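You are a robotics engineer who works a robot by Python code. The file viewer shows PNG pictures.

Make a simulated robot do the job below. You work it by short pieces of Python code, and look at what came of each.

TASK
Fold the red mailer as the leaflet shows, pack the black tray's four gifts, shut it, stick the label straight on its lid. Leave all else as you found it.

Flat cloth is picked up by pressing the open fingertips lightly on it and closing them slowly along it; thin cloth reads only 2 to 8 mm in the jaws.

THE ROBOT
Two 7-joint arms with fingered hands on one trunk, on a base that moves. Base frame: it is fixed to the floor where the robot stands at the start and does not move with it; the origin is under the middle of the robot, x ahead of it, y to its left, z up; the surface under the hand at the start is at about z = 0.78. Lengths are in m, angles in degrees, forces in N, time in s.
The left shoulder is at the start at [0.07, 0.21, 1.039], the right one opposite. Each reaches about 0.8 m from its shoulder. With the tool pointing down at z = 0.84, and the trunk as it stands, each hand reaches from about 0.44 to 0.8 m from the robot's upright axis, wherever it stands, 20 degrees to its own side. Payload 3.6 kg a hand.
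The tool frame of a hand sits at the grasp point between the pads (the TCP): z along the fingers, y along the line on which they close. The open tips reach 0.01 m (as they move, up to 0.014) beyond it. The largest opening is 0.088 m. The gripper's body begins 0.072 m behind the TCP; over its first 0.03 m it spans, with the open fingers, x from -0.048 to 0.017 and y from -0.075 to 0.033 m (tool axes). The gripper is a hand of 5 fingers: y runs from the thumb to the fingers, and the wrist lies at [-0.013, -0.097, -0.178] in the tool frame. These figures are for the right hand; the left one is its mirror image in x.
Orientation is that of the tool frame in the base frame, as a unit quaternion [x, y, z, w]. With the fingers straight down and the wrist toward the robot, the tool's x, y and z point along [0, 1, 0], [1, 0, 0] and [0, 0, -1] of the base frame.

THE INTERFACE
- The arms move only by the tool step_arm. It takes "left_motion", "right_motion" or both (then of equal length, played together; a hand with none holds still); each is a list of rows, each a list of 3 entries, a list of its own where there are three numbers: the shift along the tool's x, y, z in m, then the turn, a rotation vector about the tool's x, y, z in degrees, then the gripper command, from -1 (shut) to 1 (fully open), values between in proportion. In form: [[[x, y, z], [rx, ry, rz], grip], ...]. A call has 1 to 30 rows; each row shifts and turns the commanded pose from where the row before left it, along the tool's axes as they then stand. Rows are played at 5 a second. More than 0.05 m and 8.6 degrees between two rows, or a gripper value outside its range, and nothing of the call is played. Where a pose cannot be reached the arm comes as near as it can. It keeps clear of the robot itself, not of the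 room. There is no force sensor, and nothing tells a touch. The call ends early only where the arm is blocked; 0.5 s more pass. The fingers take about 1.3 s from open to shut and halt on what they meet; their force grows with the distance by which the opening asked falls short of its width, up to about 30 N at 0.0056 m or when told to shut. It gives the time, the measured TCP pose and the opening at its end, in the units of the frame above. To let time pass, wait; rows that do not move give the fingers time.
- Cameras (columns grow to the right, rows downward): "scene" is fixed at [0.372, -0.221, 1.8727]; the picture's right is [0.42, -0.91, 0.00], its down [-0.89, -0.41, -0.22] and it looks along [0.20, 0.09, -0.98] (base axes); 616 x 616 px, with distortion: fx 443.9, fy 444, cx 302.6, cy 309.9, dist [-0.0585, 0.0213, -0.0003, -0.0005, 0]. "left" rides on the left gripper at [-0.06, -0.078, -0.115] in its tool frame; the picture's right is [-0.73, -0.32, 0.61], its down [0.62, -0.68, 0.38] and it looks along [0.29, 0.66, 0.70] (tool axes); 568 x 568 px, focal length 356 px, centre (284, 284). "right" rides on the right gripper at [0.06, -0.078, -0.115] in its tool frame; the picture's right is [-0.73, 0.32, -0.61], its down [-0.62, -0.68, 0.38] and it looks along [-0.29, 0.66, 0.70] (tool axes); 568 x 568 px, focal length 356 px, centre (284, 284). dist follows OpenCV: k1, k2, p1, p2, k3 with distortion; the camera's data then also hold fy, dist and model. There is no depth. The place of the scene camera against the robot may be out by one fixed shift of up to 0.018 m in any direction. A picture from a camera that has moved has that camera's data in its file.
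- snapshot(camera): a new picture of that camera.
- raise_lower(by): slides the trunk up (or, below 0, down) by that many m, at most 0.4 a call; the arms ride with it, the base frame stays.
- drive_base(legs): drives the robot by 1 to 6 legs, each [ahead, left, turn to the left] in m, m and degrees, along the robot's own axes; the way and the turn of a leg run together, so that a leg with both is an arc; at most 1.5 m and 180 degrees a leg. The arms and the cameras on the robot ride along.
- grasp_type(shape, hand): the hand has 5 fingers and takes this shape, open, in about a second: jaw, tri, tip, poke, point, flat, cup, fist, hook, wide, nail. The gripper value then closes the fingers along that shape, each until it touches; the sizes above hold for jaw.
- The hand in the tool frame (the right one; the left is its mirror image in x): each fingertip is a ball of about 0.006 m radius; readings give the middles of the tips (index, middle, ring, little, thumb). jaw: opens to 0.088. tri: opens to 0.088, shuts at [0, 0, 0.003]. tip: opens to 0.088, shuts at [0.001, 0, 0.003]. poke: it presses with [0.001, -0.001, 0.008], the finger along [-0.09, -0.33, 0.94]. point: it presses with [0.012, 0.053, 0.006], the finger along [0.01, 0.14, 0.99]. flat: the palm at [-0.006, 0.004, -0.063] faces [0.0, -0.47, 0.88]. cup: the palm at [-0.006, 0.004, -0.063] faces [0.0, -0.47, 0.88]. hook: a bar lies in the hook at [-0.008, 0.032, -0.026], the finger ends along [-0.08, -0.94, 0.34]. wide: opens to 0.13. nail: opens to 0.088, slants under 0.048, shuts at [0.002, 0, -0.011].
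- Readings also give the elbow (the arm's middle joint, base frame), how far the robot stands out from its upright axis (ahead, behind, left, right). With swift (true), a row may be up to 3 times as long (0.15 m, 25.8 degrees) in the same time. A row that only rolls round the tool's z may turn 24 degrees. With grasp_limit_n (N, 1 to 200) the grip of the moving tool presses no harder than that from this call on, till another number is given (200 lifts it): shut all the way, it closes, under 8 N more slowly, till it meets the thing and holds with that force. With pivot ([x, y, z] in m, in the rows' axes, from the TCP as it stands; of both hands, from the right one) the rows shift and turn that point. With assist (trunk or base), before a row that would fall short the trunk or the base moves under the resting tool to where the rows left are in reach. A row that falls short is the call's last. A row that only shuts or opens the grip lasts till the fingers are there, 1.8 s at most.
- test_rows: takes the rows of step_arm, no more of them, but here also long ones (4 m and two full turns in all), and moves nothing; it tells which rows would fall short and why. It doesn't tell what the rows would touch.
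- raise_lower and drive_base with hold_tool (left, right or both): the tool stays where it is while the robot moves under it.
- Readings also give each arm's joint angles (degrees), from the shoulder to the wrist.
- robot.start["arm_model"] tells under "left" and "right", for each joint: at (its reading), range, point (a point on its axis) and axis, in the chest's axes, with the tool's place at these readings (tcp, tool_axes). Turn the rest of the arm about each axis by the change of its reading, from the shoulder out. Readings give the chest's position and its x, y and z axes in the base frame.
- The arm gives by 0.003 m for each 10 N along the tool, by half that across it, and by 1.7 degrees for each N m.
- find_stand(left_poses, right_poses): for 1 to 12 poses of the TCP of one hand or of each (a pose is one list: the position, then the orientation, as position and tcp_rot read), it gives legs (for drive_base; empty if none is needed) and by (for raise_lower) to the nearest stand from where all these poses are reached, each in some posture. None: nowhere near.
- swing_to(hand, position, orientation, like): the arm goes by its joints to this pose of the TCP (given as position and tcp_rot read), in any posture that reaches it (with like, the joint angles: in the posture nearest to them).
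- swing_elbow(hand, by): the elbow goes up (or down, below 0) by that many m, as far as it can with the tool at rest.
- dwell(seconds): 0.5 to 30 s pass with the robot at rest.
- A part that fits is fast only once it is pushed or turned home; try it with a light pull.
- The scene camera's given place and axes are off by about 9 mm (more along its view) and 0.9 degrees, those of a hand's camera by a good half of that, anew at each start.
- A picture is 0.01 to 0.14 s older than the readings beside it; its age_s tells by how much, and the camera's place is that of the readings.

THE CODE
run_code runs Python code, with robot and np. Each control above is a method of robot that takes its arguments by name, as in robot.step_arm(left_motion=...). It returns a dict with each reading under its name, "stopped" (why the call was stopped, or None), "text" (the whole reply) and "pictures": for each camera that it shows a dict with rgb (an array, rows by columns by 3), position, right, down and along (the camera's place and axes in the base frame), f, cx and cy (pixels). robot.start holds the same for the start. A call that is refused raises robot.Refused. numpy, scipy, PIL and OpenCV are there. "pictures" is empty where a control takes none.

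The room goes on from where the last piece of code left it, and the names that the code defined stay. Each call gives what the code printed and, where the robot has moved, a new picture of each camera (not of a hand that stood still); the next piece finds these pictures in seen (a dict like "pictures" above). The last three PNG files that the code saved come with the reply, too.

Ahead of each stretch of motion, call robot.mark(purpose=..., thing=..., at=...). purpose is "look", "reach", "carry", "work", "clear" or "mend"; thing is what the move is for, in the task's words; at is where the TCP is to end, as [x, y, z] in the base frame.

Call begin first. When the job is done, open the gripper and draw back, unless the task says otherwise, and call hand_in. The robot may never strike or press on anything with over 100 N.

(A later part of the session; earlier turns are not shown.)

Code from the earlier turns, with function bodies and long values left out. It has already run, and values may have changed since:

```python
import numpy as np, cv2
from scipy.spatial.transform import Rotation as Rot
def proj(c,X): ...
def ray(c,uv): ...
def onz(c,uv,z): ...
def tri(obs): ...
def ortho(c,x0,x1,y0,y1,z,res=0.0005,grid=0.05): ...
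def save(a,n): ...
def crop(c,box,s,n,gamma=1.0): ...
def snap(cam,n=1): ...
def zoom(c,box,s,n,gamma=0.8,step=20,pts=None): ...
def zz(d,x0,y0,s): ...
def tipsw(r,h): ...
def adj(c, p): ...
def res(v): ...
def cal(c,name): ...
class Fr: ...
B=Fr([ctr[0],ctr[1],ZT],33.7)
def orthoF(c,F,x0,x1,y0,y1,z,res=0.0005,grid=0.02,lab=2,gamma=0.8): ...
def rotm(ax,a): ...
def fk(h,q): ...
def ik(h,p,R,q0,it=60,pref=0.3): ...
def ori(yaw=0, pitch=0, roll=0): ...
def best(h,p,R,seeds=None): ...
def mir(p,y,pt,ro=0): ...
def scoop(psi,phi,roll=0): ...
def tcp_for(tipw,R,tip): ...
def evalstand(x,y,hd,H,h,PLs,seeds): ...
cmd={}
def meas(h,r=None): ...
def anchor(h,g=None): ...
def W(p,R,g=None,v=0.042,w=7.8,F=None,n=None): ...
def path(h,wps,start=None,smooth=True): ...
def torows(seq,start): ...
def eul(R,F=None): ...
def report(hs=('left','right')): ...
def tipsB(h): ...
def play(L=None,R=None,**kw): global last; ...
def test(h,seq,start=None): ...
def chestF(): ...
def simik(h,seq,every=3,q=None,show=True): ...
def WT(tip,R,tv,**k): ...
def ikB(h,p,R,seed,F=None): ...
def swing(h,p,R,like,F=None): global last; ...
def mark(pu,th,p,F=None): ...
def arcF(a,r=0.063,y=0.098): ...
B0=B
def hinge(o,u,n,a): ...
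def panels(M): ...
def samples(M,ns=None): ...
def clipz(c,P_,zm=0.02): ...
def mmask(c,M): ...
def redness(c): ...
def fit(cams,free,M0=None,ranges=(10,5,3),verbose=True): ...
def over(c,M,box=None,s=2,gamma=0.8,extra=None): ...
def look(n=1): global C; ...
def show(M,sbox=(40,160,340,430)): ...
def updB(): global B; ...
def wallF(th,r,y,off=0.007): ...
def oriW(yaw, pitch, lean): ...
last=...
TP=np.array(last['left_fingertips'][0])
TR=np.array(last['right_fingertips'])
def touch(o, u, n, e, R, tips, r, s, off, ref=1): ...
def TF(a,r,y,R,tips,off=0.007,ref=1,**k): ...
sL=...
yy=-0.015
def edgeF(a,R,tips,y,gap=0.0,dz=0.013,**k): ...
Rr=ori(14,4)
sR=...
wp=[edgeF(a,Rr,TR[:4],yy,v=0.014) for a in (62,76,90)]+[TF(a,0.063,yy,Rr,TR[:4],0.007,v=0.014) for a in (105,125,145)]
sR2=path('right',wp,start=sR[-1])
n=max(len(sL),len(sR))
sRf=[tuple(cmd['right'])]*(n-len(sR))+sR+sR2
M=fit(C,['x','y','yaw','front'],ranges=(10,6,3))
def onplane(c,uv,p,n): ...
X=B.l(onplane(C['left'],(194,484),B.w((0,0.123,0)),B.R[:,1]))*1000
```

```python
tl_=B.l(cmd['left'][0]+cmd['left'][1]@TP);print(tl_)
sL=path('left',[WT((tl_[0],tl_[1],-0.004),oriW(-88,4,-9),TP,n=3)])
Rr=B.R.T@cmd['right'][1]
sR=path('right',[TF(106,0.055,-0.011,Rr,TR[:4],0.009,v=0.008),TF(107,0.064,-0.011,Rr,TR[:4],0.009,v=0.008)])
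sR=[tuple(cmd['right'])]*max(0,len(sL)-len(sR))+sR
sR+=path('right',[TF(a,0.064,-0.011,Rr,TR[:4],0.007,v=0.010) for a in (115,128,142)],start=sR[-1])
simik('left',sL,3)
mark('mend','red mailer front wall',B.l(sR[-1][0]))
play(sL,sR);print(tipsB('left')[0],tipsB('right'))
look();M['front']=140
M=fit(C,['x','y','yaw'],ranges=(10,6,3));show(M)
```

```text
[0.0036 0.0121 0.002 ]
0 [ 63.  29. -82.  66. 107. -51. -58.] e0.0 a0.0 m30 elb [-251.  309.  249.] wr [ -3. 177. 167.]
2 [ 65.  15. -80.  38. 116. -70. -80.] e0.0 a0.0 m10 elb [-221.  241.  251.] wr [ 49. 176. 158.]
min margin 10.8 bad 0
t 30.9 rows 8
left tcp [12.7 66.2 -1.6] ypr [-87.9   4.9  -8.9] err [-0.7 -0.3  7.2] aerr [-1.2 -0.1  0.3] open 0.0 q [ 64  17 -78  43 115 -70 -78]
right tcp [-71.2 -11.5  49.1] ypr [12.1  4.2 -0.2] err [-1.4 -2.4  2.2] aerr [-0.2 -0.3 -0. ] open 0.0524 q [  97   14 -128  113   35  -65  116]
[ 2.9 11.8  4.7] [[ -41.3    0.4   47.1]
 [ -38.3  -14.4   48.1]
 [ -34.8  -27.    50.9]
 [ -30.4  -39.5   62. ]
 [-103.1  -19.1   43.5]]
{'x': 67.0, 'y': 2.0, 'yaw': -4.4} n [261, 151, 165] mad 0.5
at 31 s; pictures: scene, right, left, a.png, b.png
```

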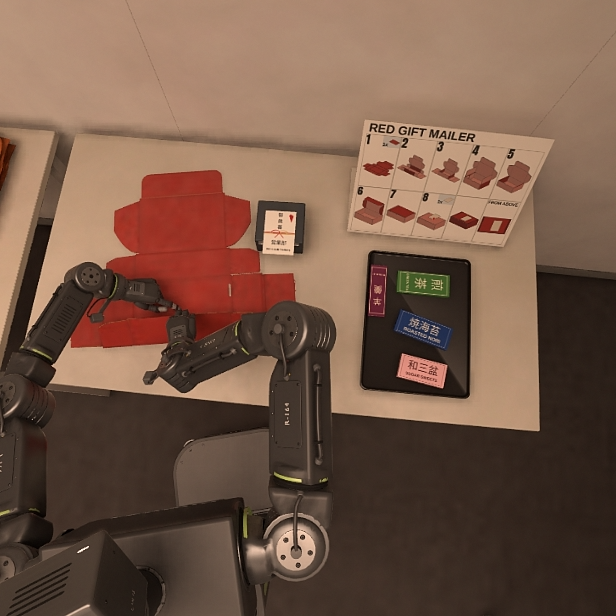

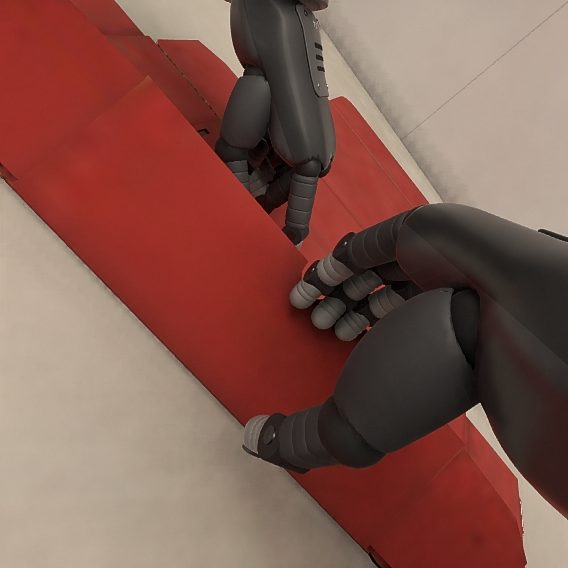

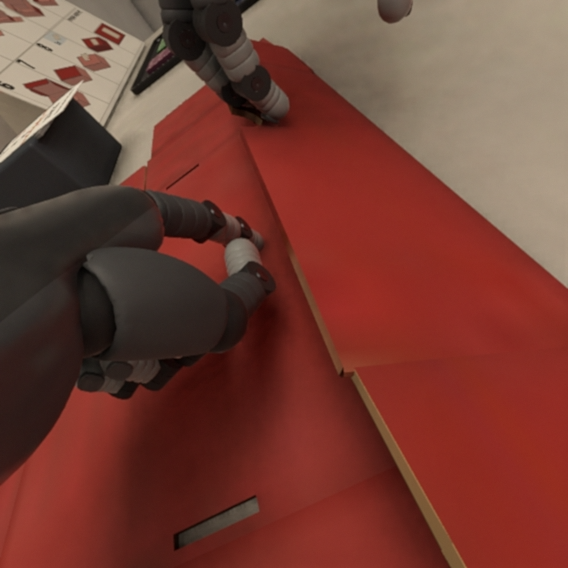

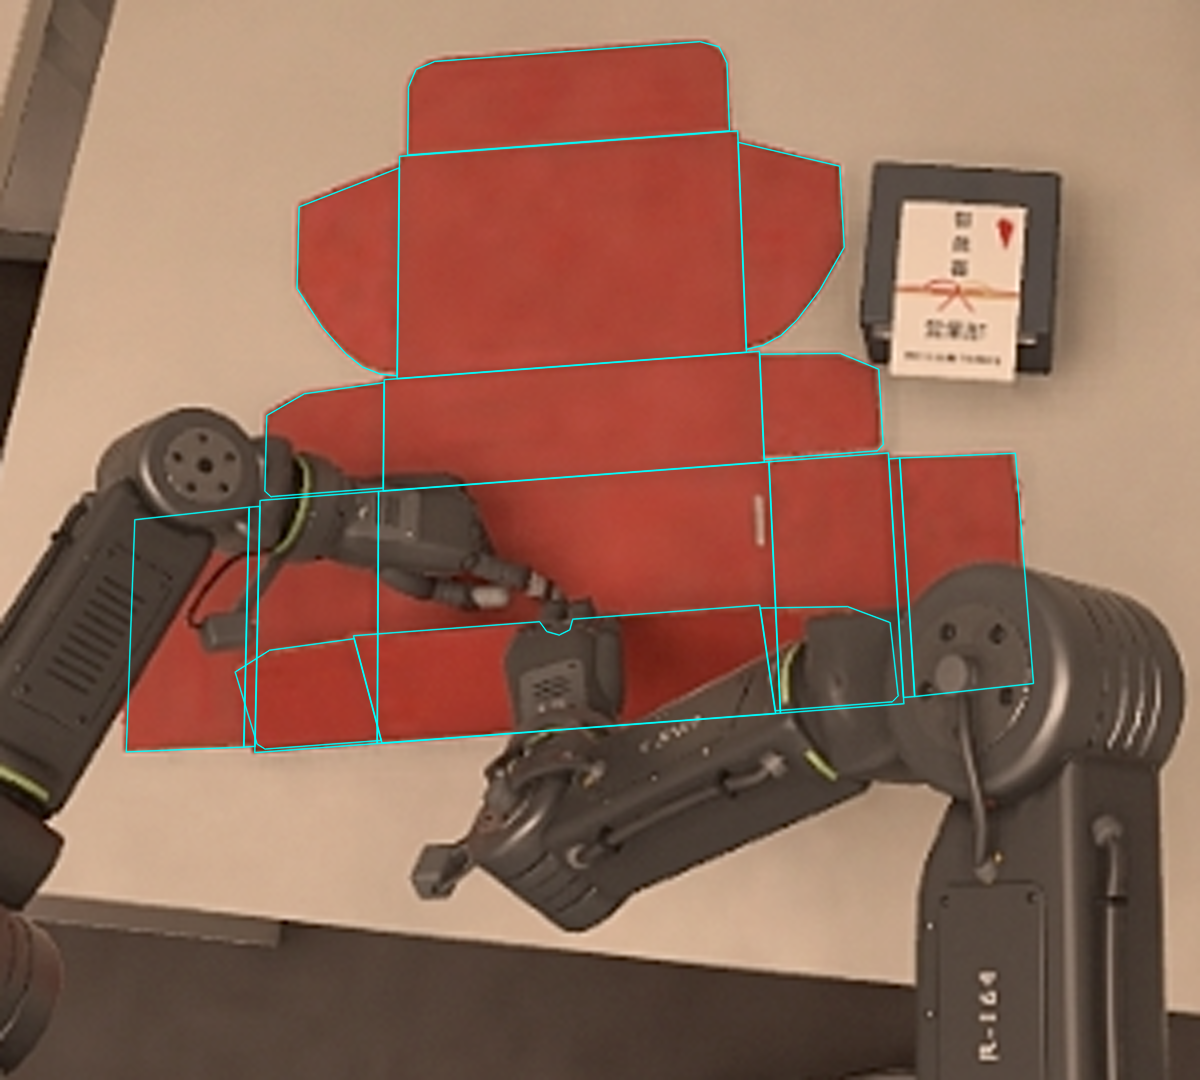

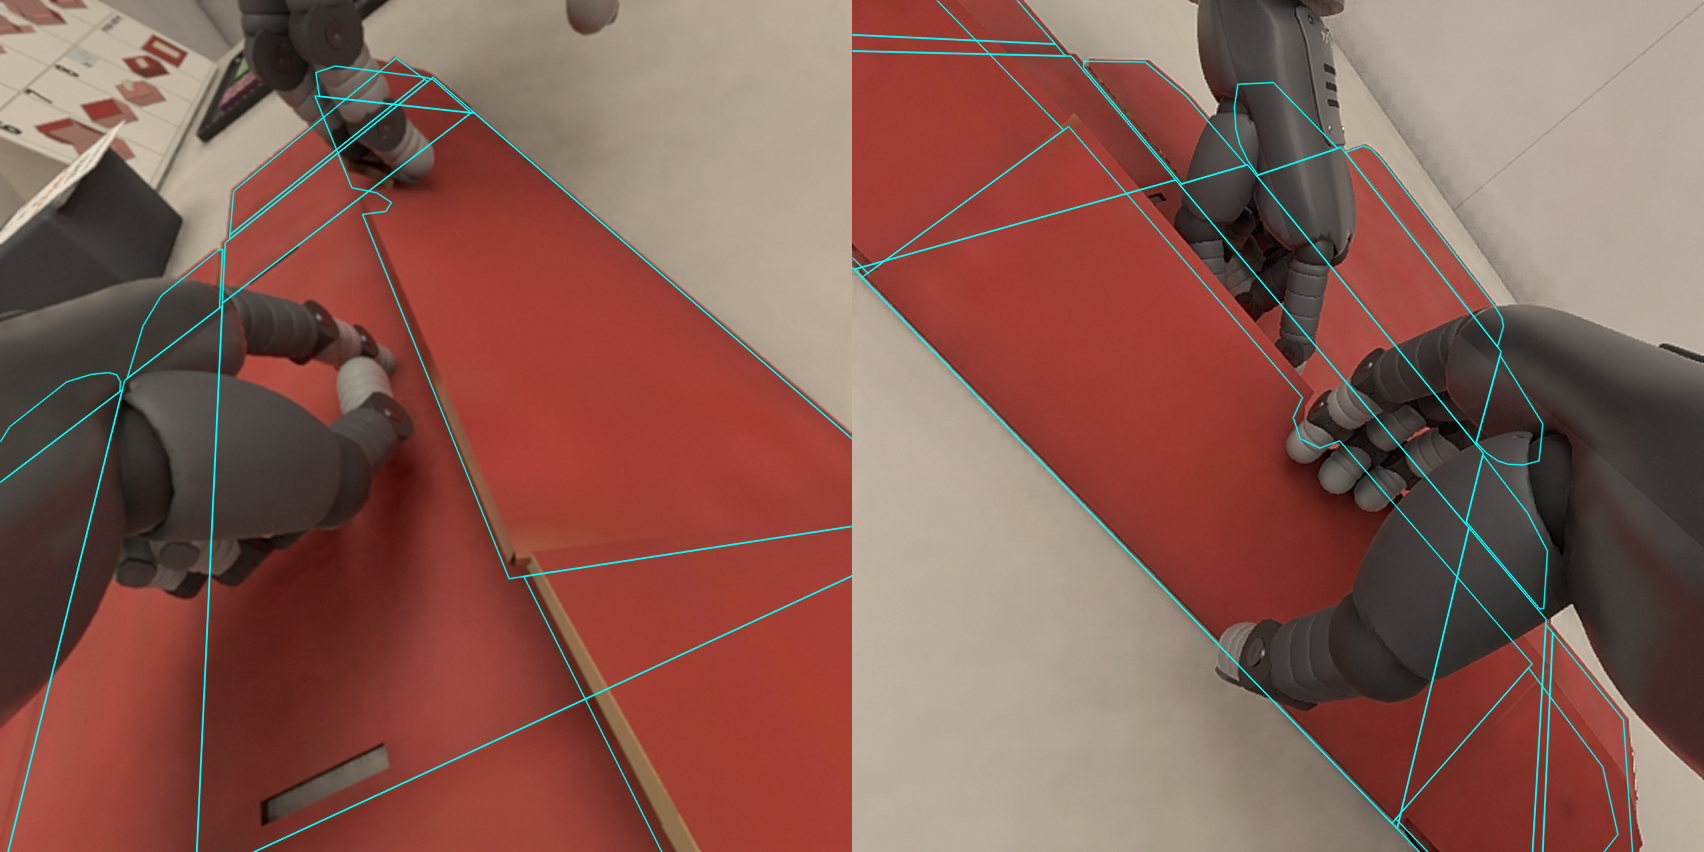

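```python
updB()
sR=path('right',[TF(a,0.062,-0.014,Rr,TR[:4],0.006,v=0.010) for a in (152,162,170)])
sR+=[sR[-1]]*2
mark('work','red mailer front wall',B.l(sR[-1][0]))
play(R=sR);print(tipsB('right'))
c=cal(snap('left'),'left');M['front']=168;save(over(c,M,None,1.5),'c.png')
sR=path('right',[TF(a,r_,-0.014,Rr,TR[:4],0.007,v=0.02) for a,r_ in ((150,0.063),(128,0.066),(110,0.071))]+[WT((-0.062,-0.01,0.092),Rr,TR[1],v=0.012)])
mark('clear','red mailer front wall',B.l(sR[-1][0]))
play(R=sR)
look();M['front']=90
M=fit(C,['x','y','yaw','front'],ranges=(14,8,4,3));show(M)
```

```text
t 32.8 rows 6
right tcp [-62.8 -11.2  39.9] ypr [12.2  6.9 -0.2] err [-6.8  0.9 20.9] aerr [ 0.4 -2.8  0.1] open 0.0498 q [  92   16 -126  109   30  -66  114]
[[-34.8   0.2  40.6]
 [-32.1 -14.2  40.3]
 [-28.6 -27.   43.7]
 [-22.6 -39.3  54.3]
 [-94.4 -18.8  32.8]]
t 35.5 rows 6
right tcp [-95.4  -7.4  92.6] ypr [12.1  4.1 -0.3] err [ 0.5  0.7 -0.4] aerr [-0.2 -0.2  0. ] open 0.0532 q [  99   17 -121  120   39  -72  113]
{'x': 66.4, 'y': 1.8, 'yaw': -4.6, 'front': 80.4} n [329, 59, 196] mad 0.47
at 36 s; pictures: scene, right, c.png, a.png, b.png
```

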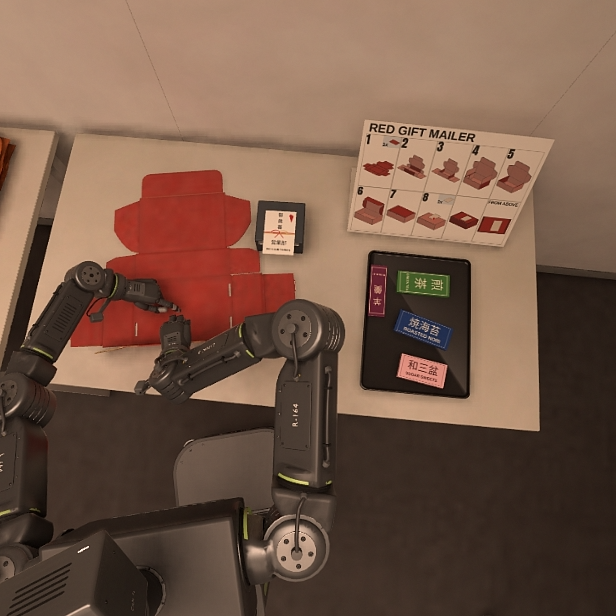

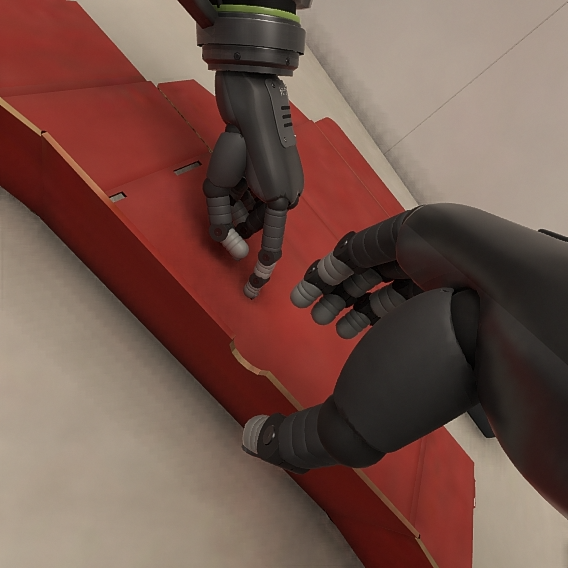

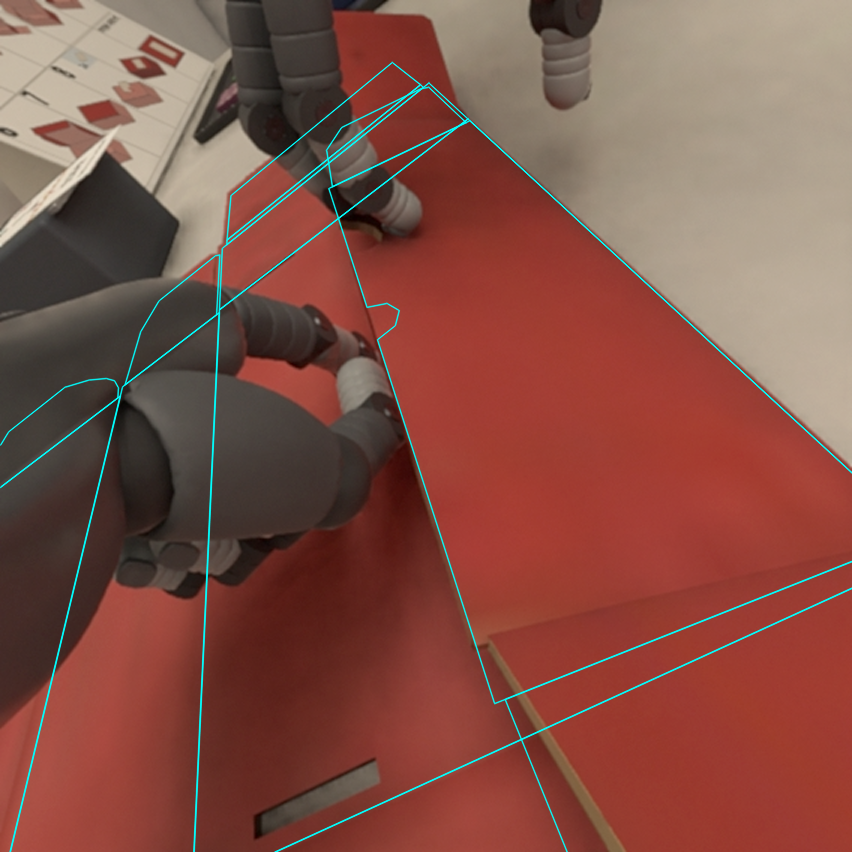

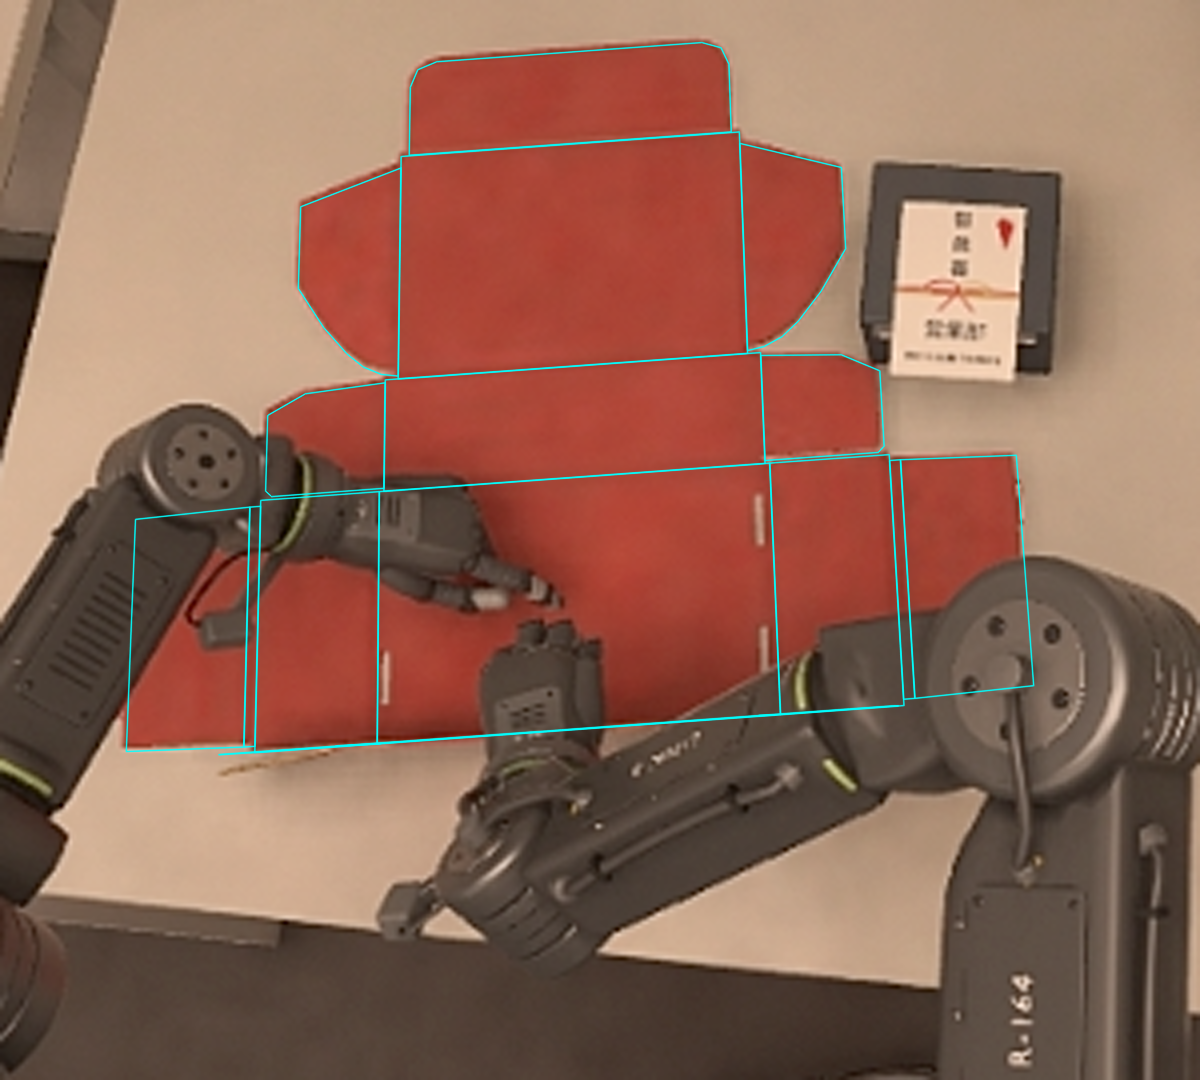

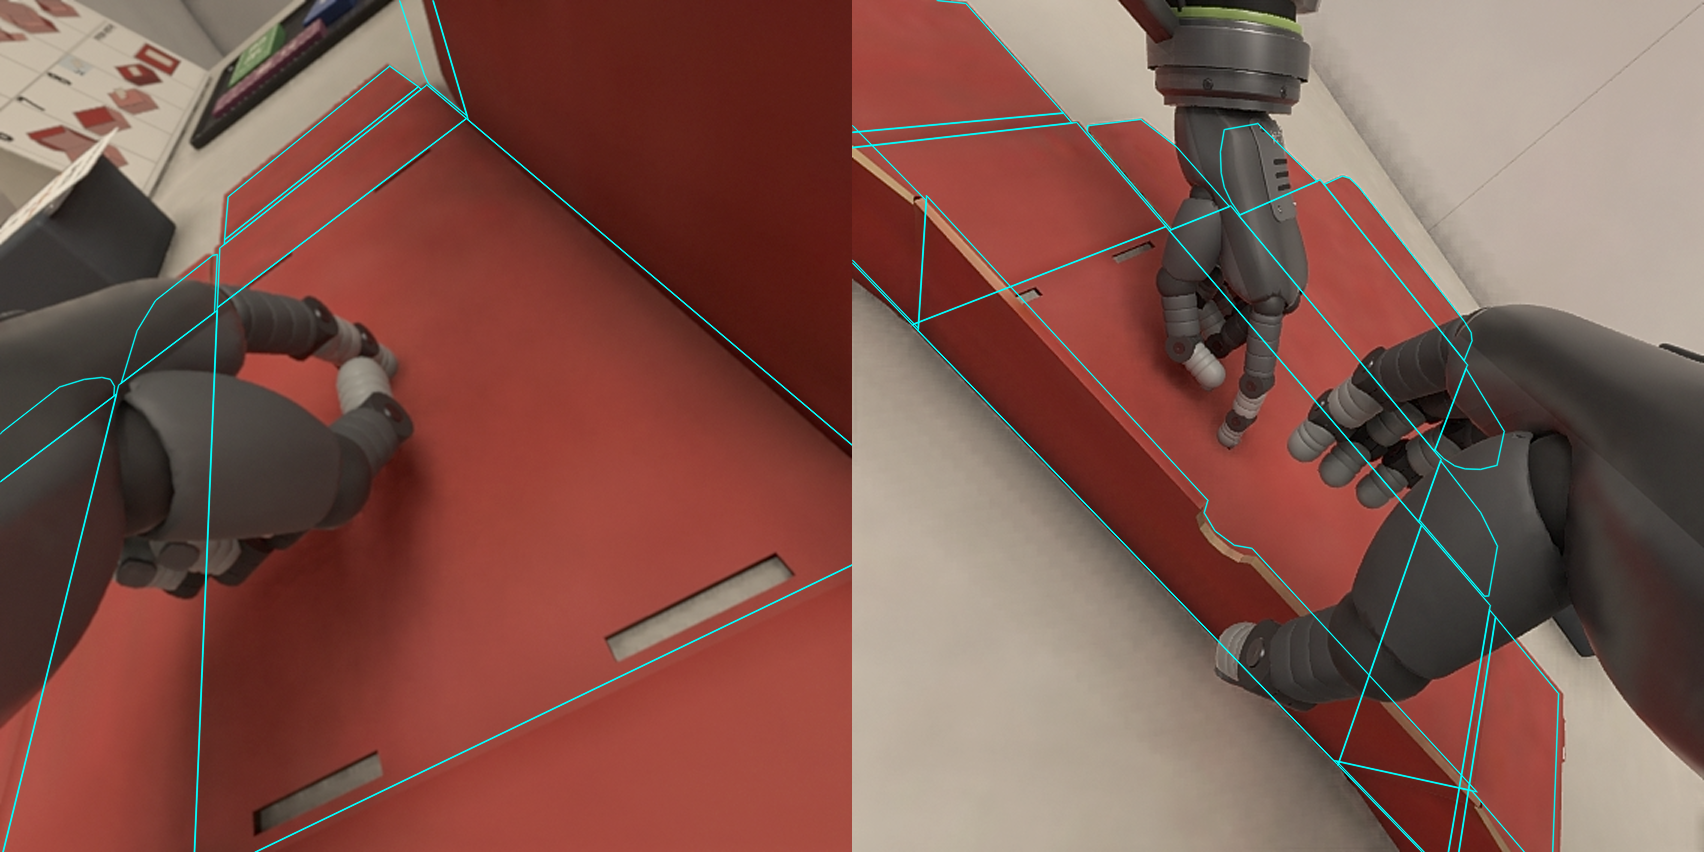

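```python
M.update(front=79,eFL=-12,eFR=-12);M=fit(C,['front','eFL','eFR'],ranges=(8,4,3));updB()
def Rx(a): return Rot.from_euler('x',a,degrees=True).as_matrix()
def tiltpose(p,R,rho):
    piv=np.array([0,-0.2,0]);return piv+Rx(rho)@(np.array(p)-piv),Rx(rho)@R
a=np.radians(79);pP=np.array([-0.082-0.046*np.cos(a),0.03,0.001+0.046*np.sin(a)]);RP=ori(0,9)
sR=path('right',[W(pP+[-0.009,-0.008,0.045],ori(4,8),v=0.02),W(pP,RP,g=-0.2,v=0.018)])
sR1=path('right',[W(pP,RP,g=-1,n=1)],start=sR[-1])
B1=Fr(B0.w([-0.012,0.005,0]),B0.yaw+7)
pT,RT=tiltpose(pP,RP,12.5)
sR2=path('right',[W(pT,RT,F=B1,v=0.018,w=3)],start=sR1[-1])
sR3=path('right',[W(pP,RP,F=B1,v=0.018,w=3)],start=sR2[-1])
print(pT);simik('right',sR+sR1+sR2+sR3,1);test('right',sR+sR1+sR2+sR3)
```

```text
{'front': 80.1, 'eFL': 3.5, 'eFR': -7.4} n [328, 82, 188] mad 0.45
[-0.0908  0.0146  0.0948]
0 [ 101.   10. -123.  117.   41.  -74.  122.] e0.0 a0.0 m6 elb [-155. -254.  419.] wr [-212.  -16.  259.]
1 [ 103.    4. -126.  115.   44.  -76.  129.] e0.0 a0.0 m5 elb [-158. -223.  430.] wr [-219.    2.  253.]
2 [ 102.    2. -127.  113.   44.  -76.  130.] e0.0 a0.0 m5 elb [-158. -212.  426.] wr [-218.    9.  245.]
3 [ 100.    0. -128.  110.   43.  -76.  132.] e0.0 a0.0 m4 elb [-157. -205.  413.] wr [-216.   15.  228.]
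4 [  96.   -0. -129.  107.   41.  -77.  132.] e0.0 a0.0 m3 elb [-156. -202.  392.] wr [-214.   17.  207.]
5 [  96.   -0. -129.  107.   41.  -77.  132.] e0.0 a0.0 m3 elb [-156. -203.  390.] wr [-214.   17.  207.]
6 [  97.    3. -128.  112.   38.  -78.  134.] e0.0 a0.0 m3 elb [-154. -217.  396.] wr [-226.    1.  215.]
7 [  97.    5. -128.  118.   35.  -78.  135.] e0.0 a0.0 m3 elb [-153. -232.  399.] wr [-238.  -15.  222.]
8 [  98.    8. -128.  122.   32.  -78.  136.] e0.0 a0.0 m2 elb [-153. -247.  401.] wr [-249.  -31.  229.]
9 [  97.   11. -127.  127.   29.  -79.  136.] e0.0 a0.0 m1 elb [-153. -264.  400.] wr [-261.  -47.  236.]
10 [  97.   15. -126.  131.   25.  -80.  136.] e0.0 a0.0 m1 elb [-154. -282.  397.] wr [-271.  -62.  243.]
11 [  96.   18. -125.  136.   22.  -80.  135.] e0.0 a0.0 m0 elb [-156. -301.  391.] wr [-282.  -78.  249.]
12 [  97.   14. -127.  134.   23.  -81.  136.] e0.0 a0.0 m0 elb [-153. -281.  395.] wr [-284.  -68.  241.]
13 [  98.   10. -130.  132.   26.  -81.  139.] e0.0 a0.0 m0 elb [-153. -257.  402.] wr [-286.  -59.  233.]
14 [  99.    6. -132.  130.   28.  -81.  140.] e0.0 a0.0 m0 elb [-154. -234.  407.] wr [-288.  -49.  225.]
15 [  99.    2. -133.  127.   30.  -81.  141.] e0.0 a0.0 m0 elb [-156. -214.  409.] wr [-290.  -39.  216.]
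16 [ 100.   -2. -135.  125.   32.  -81.  141.] e0.0 a0.0 m0 elb [-159. -195.  408.] wr [-292.  -29.  207.]
min margin 0.0 bad 0
right every row is in reach
right fingertips at the last pose, as now bent (base frame): [[0.344, 0.083, 0.831], [0.354, 0.073, 0.831], [0.363, 0.062, 0.834], [0.372, 0.052, 0.844], [0.299, 0.037, 0.821]]
at 36 s; pictures: scene
```

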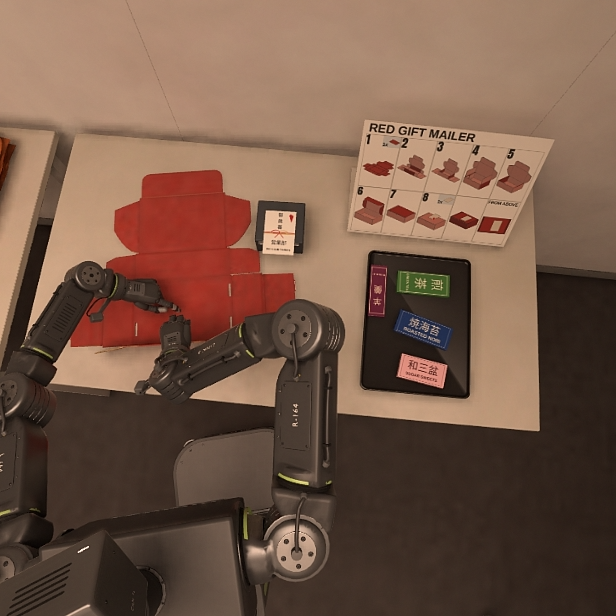

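```python
B1=Fr(B0.w([-0.006,0.0,0]),B0.yaw+12);RP=ori(0,6)
qL=np.array(last['left_joint angles'])
for nm,tip,R in [('wait',(0.150,0.225,0.05),oriW(-72,30,0)),('in',(0.152,0.10,0.042),oriW(-90,36,0)),('mid',(0.09,0.10,0.064),oriW(-90,33,10)),('end',(0.032,0.10,0.046),oriW(-93,25,40))]:
    print(nm,ikB('left',np.array(tip)-R@TP,R,qL,B1))
sR=path('right',[W(pP+[-0.008,-0.008,0.045],ori(4,6),v=0.02),W(pP,RP,g=-0.2,v=0.018)])
pT,RT=tiltpose(pP,RP,12.5)
sR2=path('right',[W(pT,RT,F=B1,v=0.018,w=3)],start=(sR[-1][0],sR[-1][1],-1))
sR3=path('right',[W(pP,RP,F=B1,v=0.018,w=3)],start=sR2[-1])
simik('right',sR+sR2+sR3,3)
tl_=B.l(cmd['left'][0]+cmd['left'][1]@TP)
sL=path('left',[WT(tl_+[0.002,0.004,0.03],oriW(-86,5,-7),TP,v=0.02),WT((0.10,0.15,0.10),oriW(-84,15,0),TP,F=B1),WT((0.15,0.235,0.085),oriW(-72,26,0),TP,F=B1),WT((0.152,0.24,0.05),oriW(-72,30,0),TP,F=B1,v=0.025)])
simik('left',sL,2);test('left',sL)
```

```text
wait (array([ 30.4077,  44.0503, -27.1456,  60.0146, 119.3864, -62.677 , -88.3166]), np.float64(0.0), np.float64(0.0), 18, array([-375.,  381.,  192.]))
in (array([  57.445 ,   19.0741,  -52.5544,   12.9558,  133.5932,  -80.8242, -112.8388]), np.float64(1.7), np.float64(0.4), 0, array([-243.,  267.,  232.]))
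mid (array([ 33.0364,  38.1056, -36.0926,  70.9578, 118.1307, -61.0489, -95.2344]), np.float64(0.0), np.float64(0.0), 20, array([-354.,  355.,  179.]))
end (array([  19.8912,   52.8296,  -41.1374,  101.4322,  108.7777,  -31.4434, -107.7623]), np.float64(0.0), np.float64(0.0), 43, array([-427.,  406.,  196.]))
0 [ 101.   10. -123.  116.   43.  -74.  120.] e0.0 a0.0 m7 elb [-154. -257.  418.] wr [-208.  -16.  261.]
3 [  99.    2. -126.  109.   45.  -75.  128.] e0.0 a0.0 m6 elb [-156. -213.  410.] wr [-208.   15.  234.]
6 [  96.    8. -125.  116.   37.  -75.  129.] e0.0 a0.0 m5 elb [-152. -248.  392.] wr [-223.  -16.  227.]
9 [  93.   20. -122.  128.   27.  -75.  124.] e0.0 a0.0 m6 elb [-157. -311.  378.] wr [-246.  -66.  245.]
12 [  88.   27. -119.  134.   22.  -76.  118.] e0.0 a0.0 m5 elb [-166. -343.  355.] wr [-262.  -89.  247.]
15 [  91.   16. -125.  129.   25.  -79.  122.] e0.0 a0.0 m1 elb [-154. -287.  364.] wr [-271.  -60.  222.]
16 [  92.   12. -128.  127.   26.  -80.  124.] e0.0 a0.0 m0 elb [-152. -265.  369.] wr [-274.  -50.  213.]
min margin 1.0 bad 0
0 [ 65.  19. -79.  46. 115. -68. -76.] e0.0 a0.0 m12 elb [-228.  260.  258.] wr [ 42. 180. 177.]
2 [ 63.  32. -75.  66. 112. -61. -65.] e0.0 a0.0 m19 elb [-260.  328.  262.] wr [  7. 222. 210.]
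4 [ 58.  51. -67.  82. 115. -56. -64.] e0.0 a0.0 m24 elb [-327.  402.  272.] wr [-51. 314. 234.]
6 [ 47.  57. -54.  77. 124. -55. -75.] e0.0 a0.0 m25 elb [-371.  423.  262.] wr [-82. 406. 214.]
8 [ 36.  52. -39.  64. 128. -59. -86.] e0.0 a0.0 m22 elb [-379.  408.  226.] wr [-97. 456. 162.]
9 [ 34.  47. -35.  57. 127. -62. -92.] e0.0 a0.0 m18 elb [-372.  392.  207.] wr [-99. 461. 129.]
min margin 12.7 bad 0
left every row is in reach
left fingertips at the last pose, as now bent (base frame): [[0.353, 0.369, 0.833], [0.294, 0.42, 0.845], [0.297, 0.434, 0.848], [0.299, 0.444, 0.852], [0.32, 0.382, 0.839]]
at 36 s; pictures: scene
```

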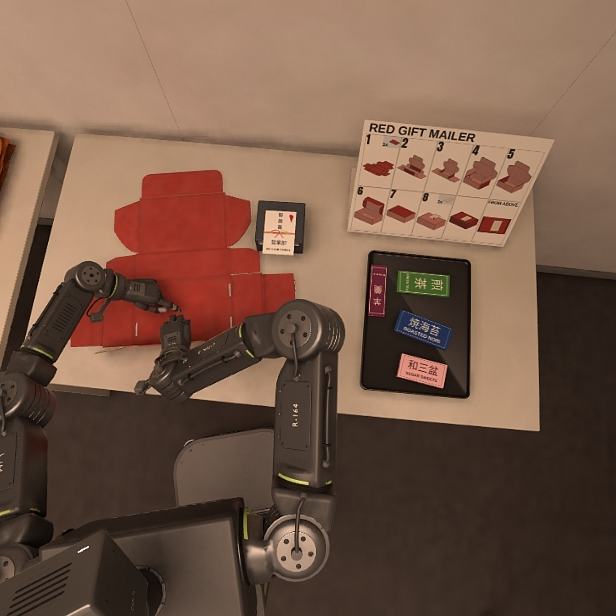

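```python
sL=path('left',[WT(tl_+[0.002,0.004,0.035],oriW(-86,5,-7),TP,v=0.022),WT((0.12,0.15,0.095),oriW(-84,15,0),TP,F=B1),WT((0.152,0.24,0.085),oriW(-74,27,0),TP,F=B1)])
sR=[tuple(cmd['right'])]+sR
mark('reach','red mailer front wall',pP)
play(L=sL,R=sR)
play(R=[(cmd['right'][0],cmd['right'][1],-1.0)],grasp_limit_n=20)
print(last['right_fingertips'])
look();M=fit(C,['x','y','yaw','front'],ranges=(8,4,3));show(M)
```

```text
t 38.6 rows 9
left tcp [-12.2 313.5  62.8] ypr [-57.5  26.9  -0. ] err [-1.6  0.2  1.8] aerr [ 0.1  0.1 -0.1] open 0.0806 q [ 46  58 -58  66 141 -55 -91]
right tcp [-91.7  30.3  45.7] ypr [ 0.4  5.8 -0.2] err [-0.9  0.3 -0.5] aerr [-0.2  0.2  0.4] open 0.0345 q [  93    4 -124  108   41  -78  126]
t 40.7 rows 1
right tcp [-91.9  30.4  46. ] ypr [ 0.4  5.8 -0.2] err [-1.2  0.4 -0.2] aerr [-0.2  0.2  0.4] open 0.0007 q [  93    4 -124  108   41  -78  126]
[[0.0038, 0.0043, 0.0018], [-0.0093, 0.004, 0.0026], [-0.0242, 0.0024, 0.0004], [-0.0358, 0.0025, -0.0094], [0.0001, -0.0073, 0.0019]]
{'x': 68.7, 'y': 2.7, 'yaw': -5.0, 'front': 73.6} n [284, 242, 235] mad 0.32
at 41 s; pictures: scene, right, left, a.png, b.png
```

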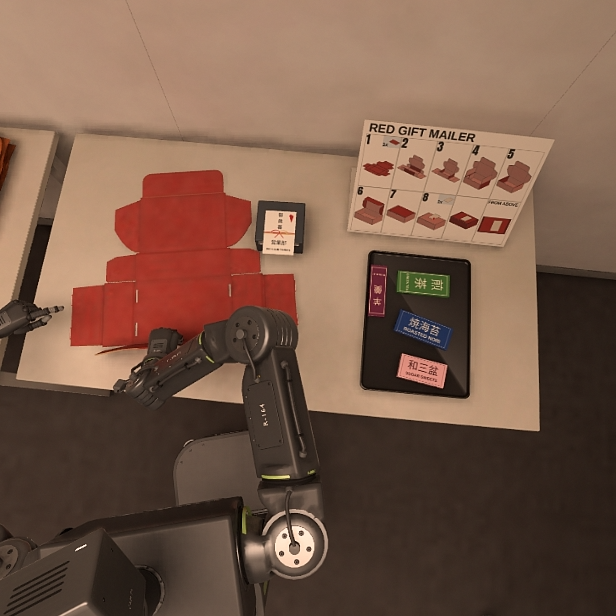

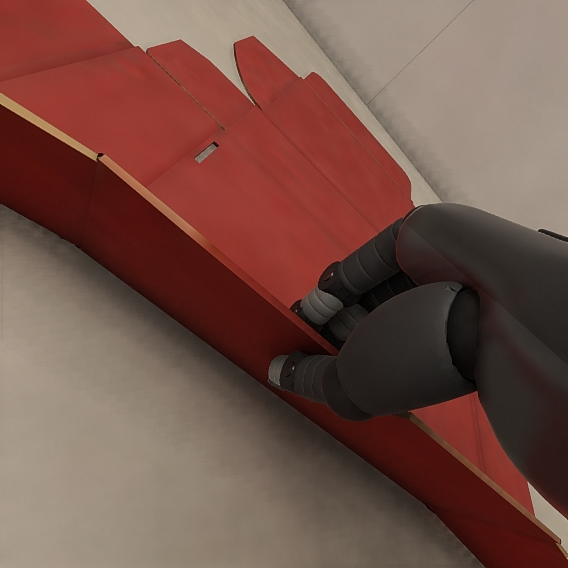

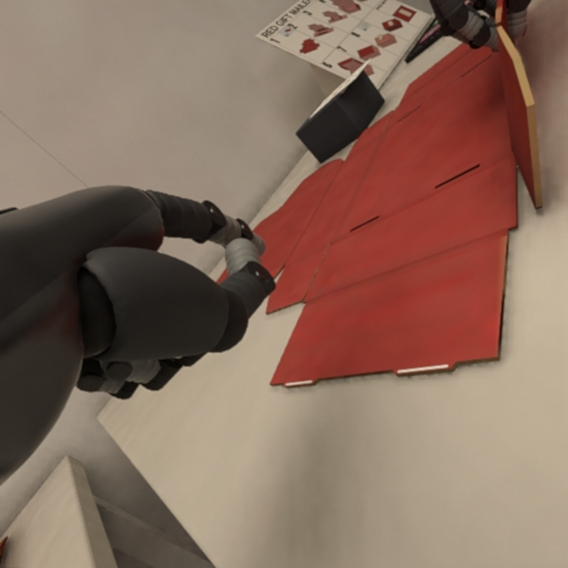

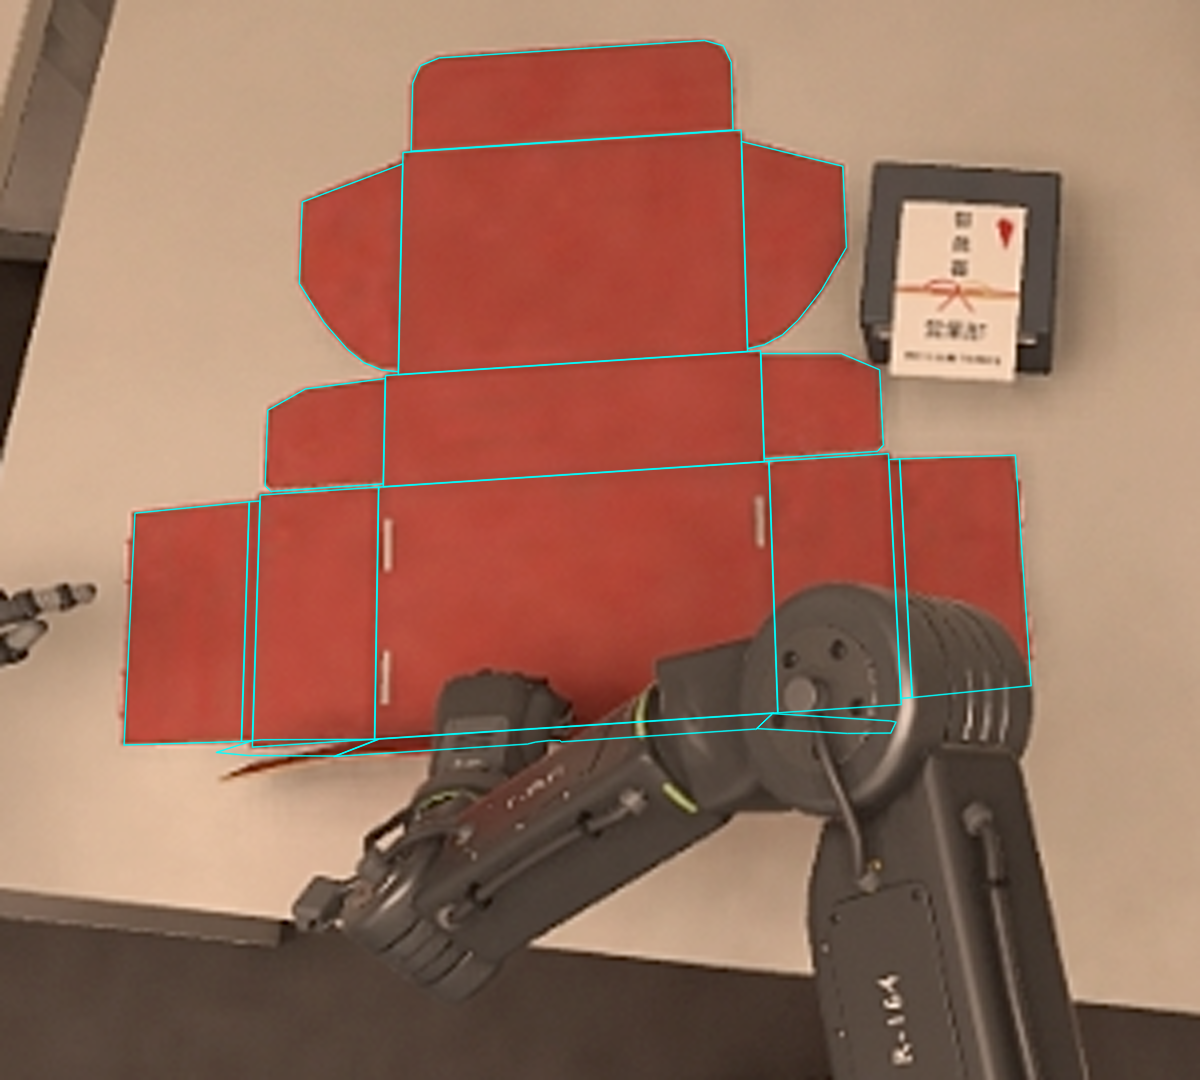

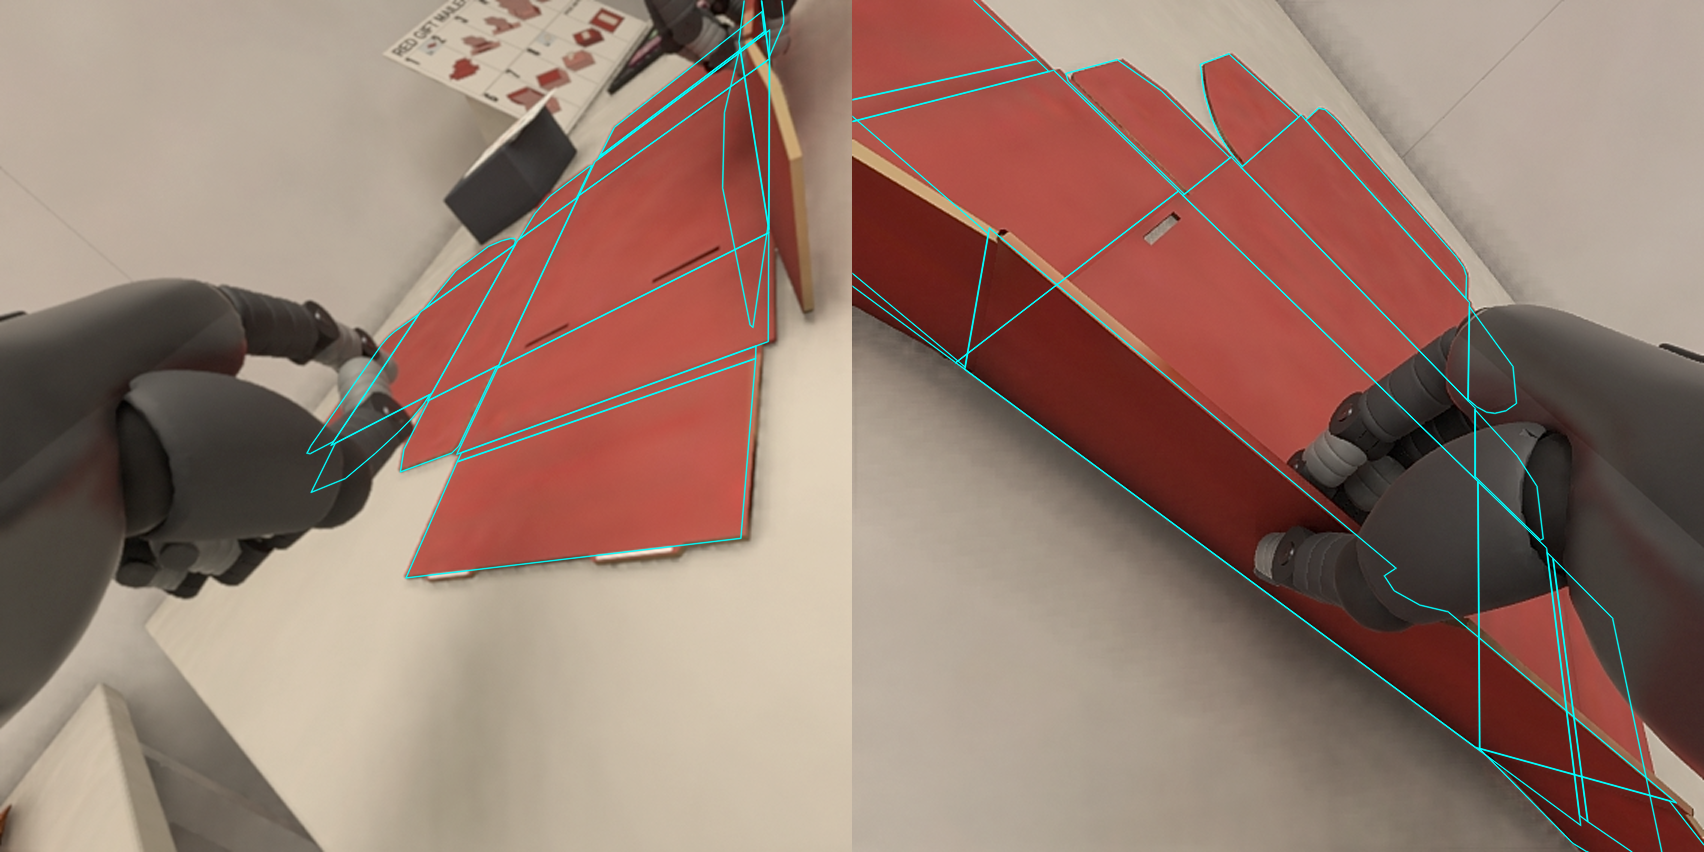

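```python
M.update(eFL=-11,eFR=-11);updB()
pG=B.l(cmd['right'][0]);RG=B.R.T@cmd['right'][1];print(pG)
p1,R1_=tiltpose(pG,RG,0.8);pT,RT=tiltpose(pG,RG,12.5)
sRa=path('right',[W(p1,R1_,F=B1,v=0.02,w=3.5)])
sRb=path('right',[W(pT,RT,F=B1,v=0.014,w=3.2)],start=sRa[-1])
sL=[tuple(cmd['left'])]*len(sRa)+path('left',[WT((0.152,0.235,0.048),oriW(-78,33,0),TP,F=B1,n=4)])
mark('carry','red mailer',pT,B1)
play(L=sL,R=sRa+sRb)
def setpose(F,rho=0,pit=0):
    o=B0.l(F.w(np.array([0,-0.2,0])+Rx(rho)@np.array([0,0.2,0])))*1000
    M.update(x=o[0],y=o[1],z=o[2],yaw=F.yaw-B0.yaw,roll=rho,pitch=pit)
setpose(B1,12.5);M.update(sR=6,pitch=2,back=-2,sL=-3)
look();M=fit(C,['x','y','z','yaw','roll','pitch','back','lid','sL','sR','front'],ranges=(14,10,6,3));show(M)
```

```text
[-0.0931  0.0283  0.0462]
t 43.3 rows 9
left tcp [-10.3 303.3  18.9] ypr [-61.1  33.1   0.1] err [-1.5 -2.6 -0.1] aerr [-0.  -0.1 -0. ] open 0.0806 q [  44   47  -52   47  143  -68 -104]
right tcp [-167.   -24.6   95.1] ypr [17.6  6.2 12.3] err [-0.  -0.4  0.6] aerr [-0.2 -0.2  0.1] open 0.0001 q [ 101   23 -130  137   21  -69  132]
{'x': -8.1, 'y': -20.1, 'z': 34.5, 'yaw': 4.3, 'roll': 6.3, 'pitch': 5.1, 'back': 2.7, 'lid': -0.4, 'sL': 0.2, 'sR': 1.0, 'front': 73.8} n [319, 465, 160] mad 0.23
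at 43 s; pictures: scene, right, left, a.png, b.png
```

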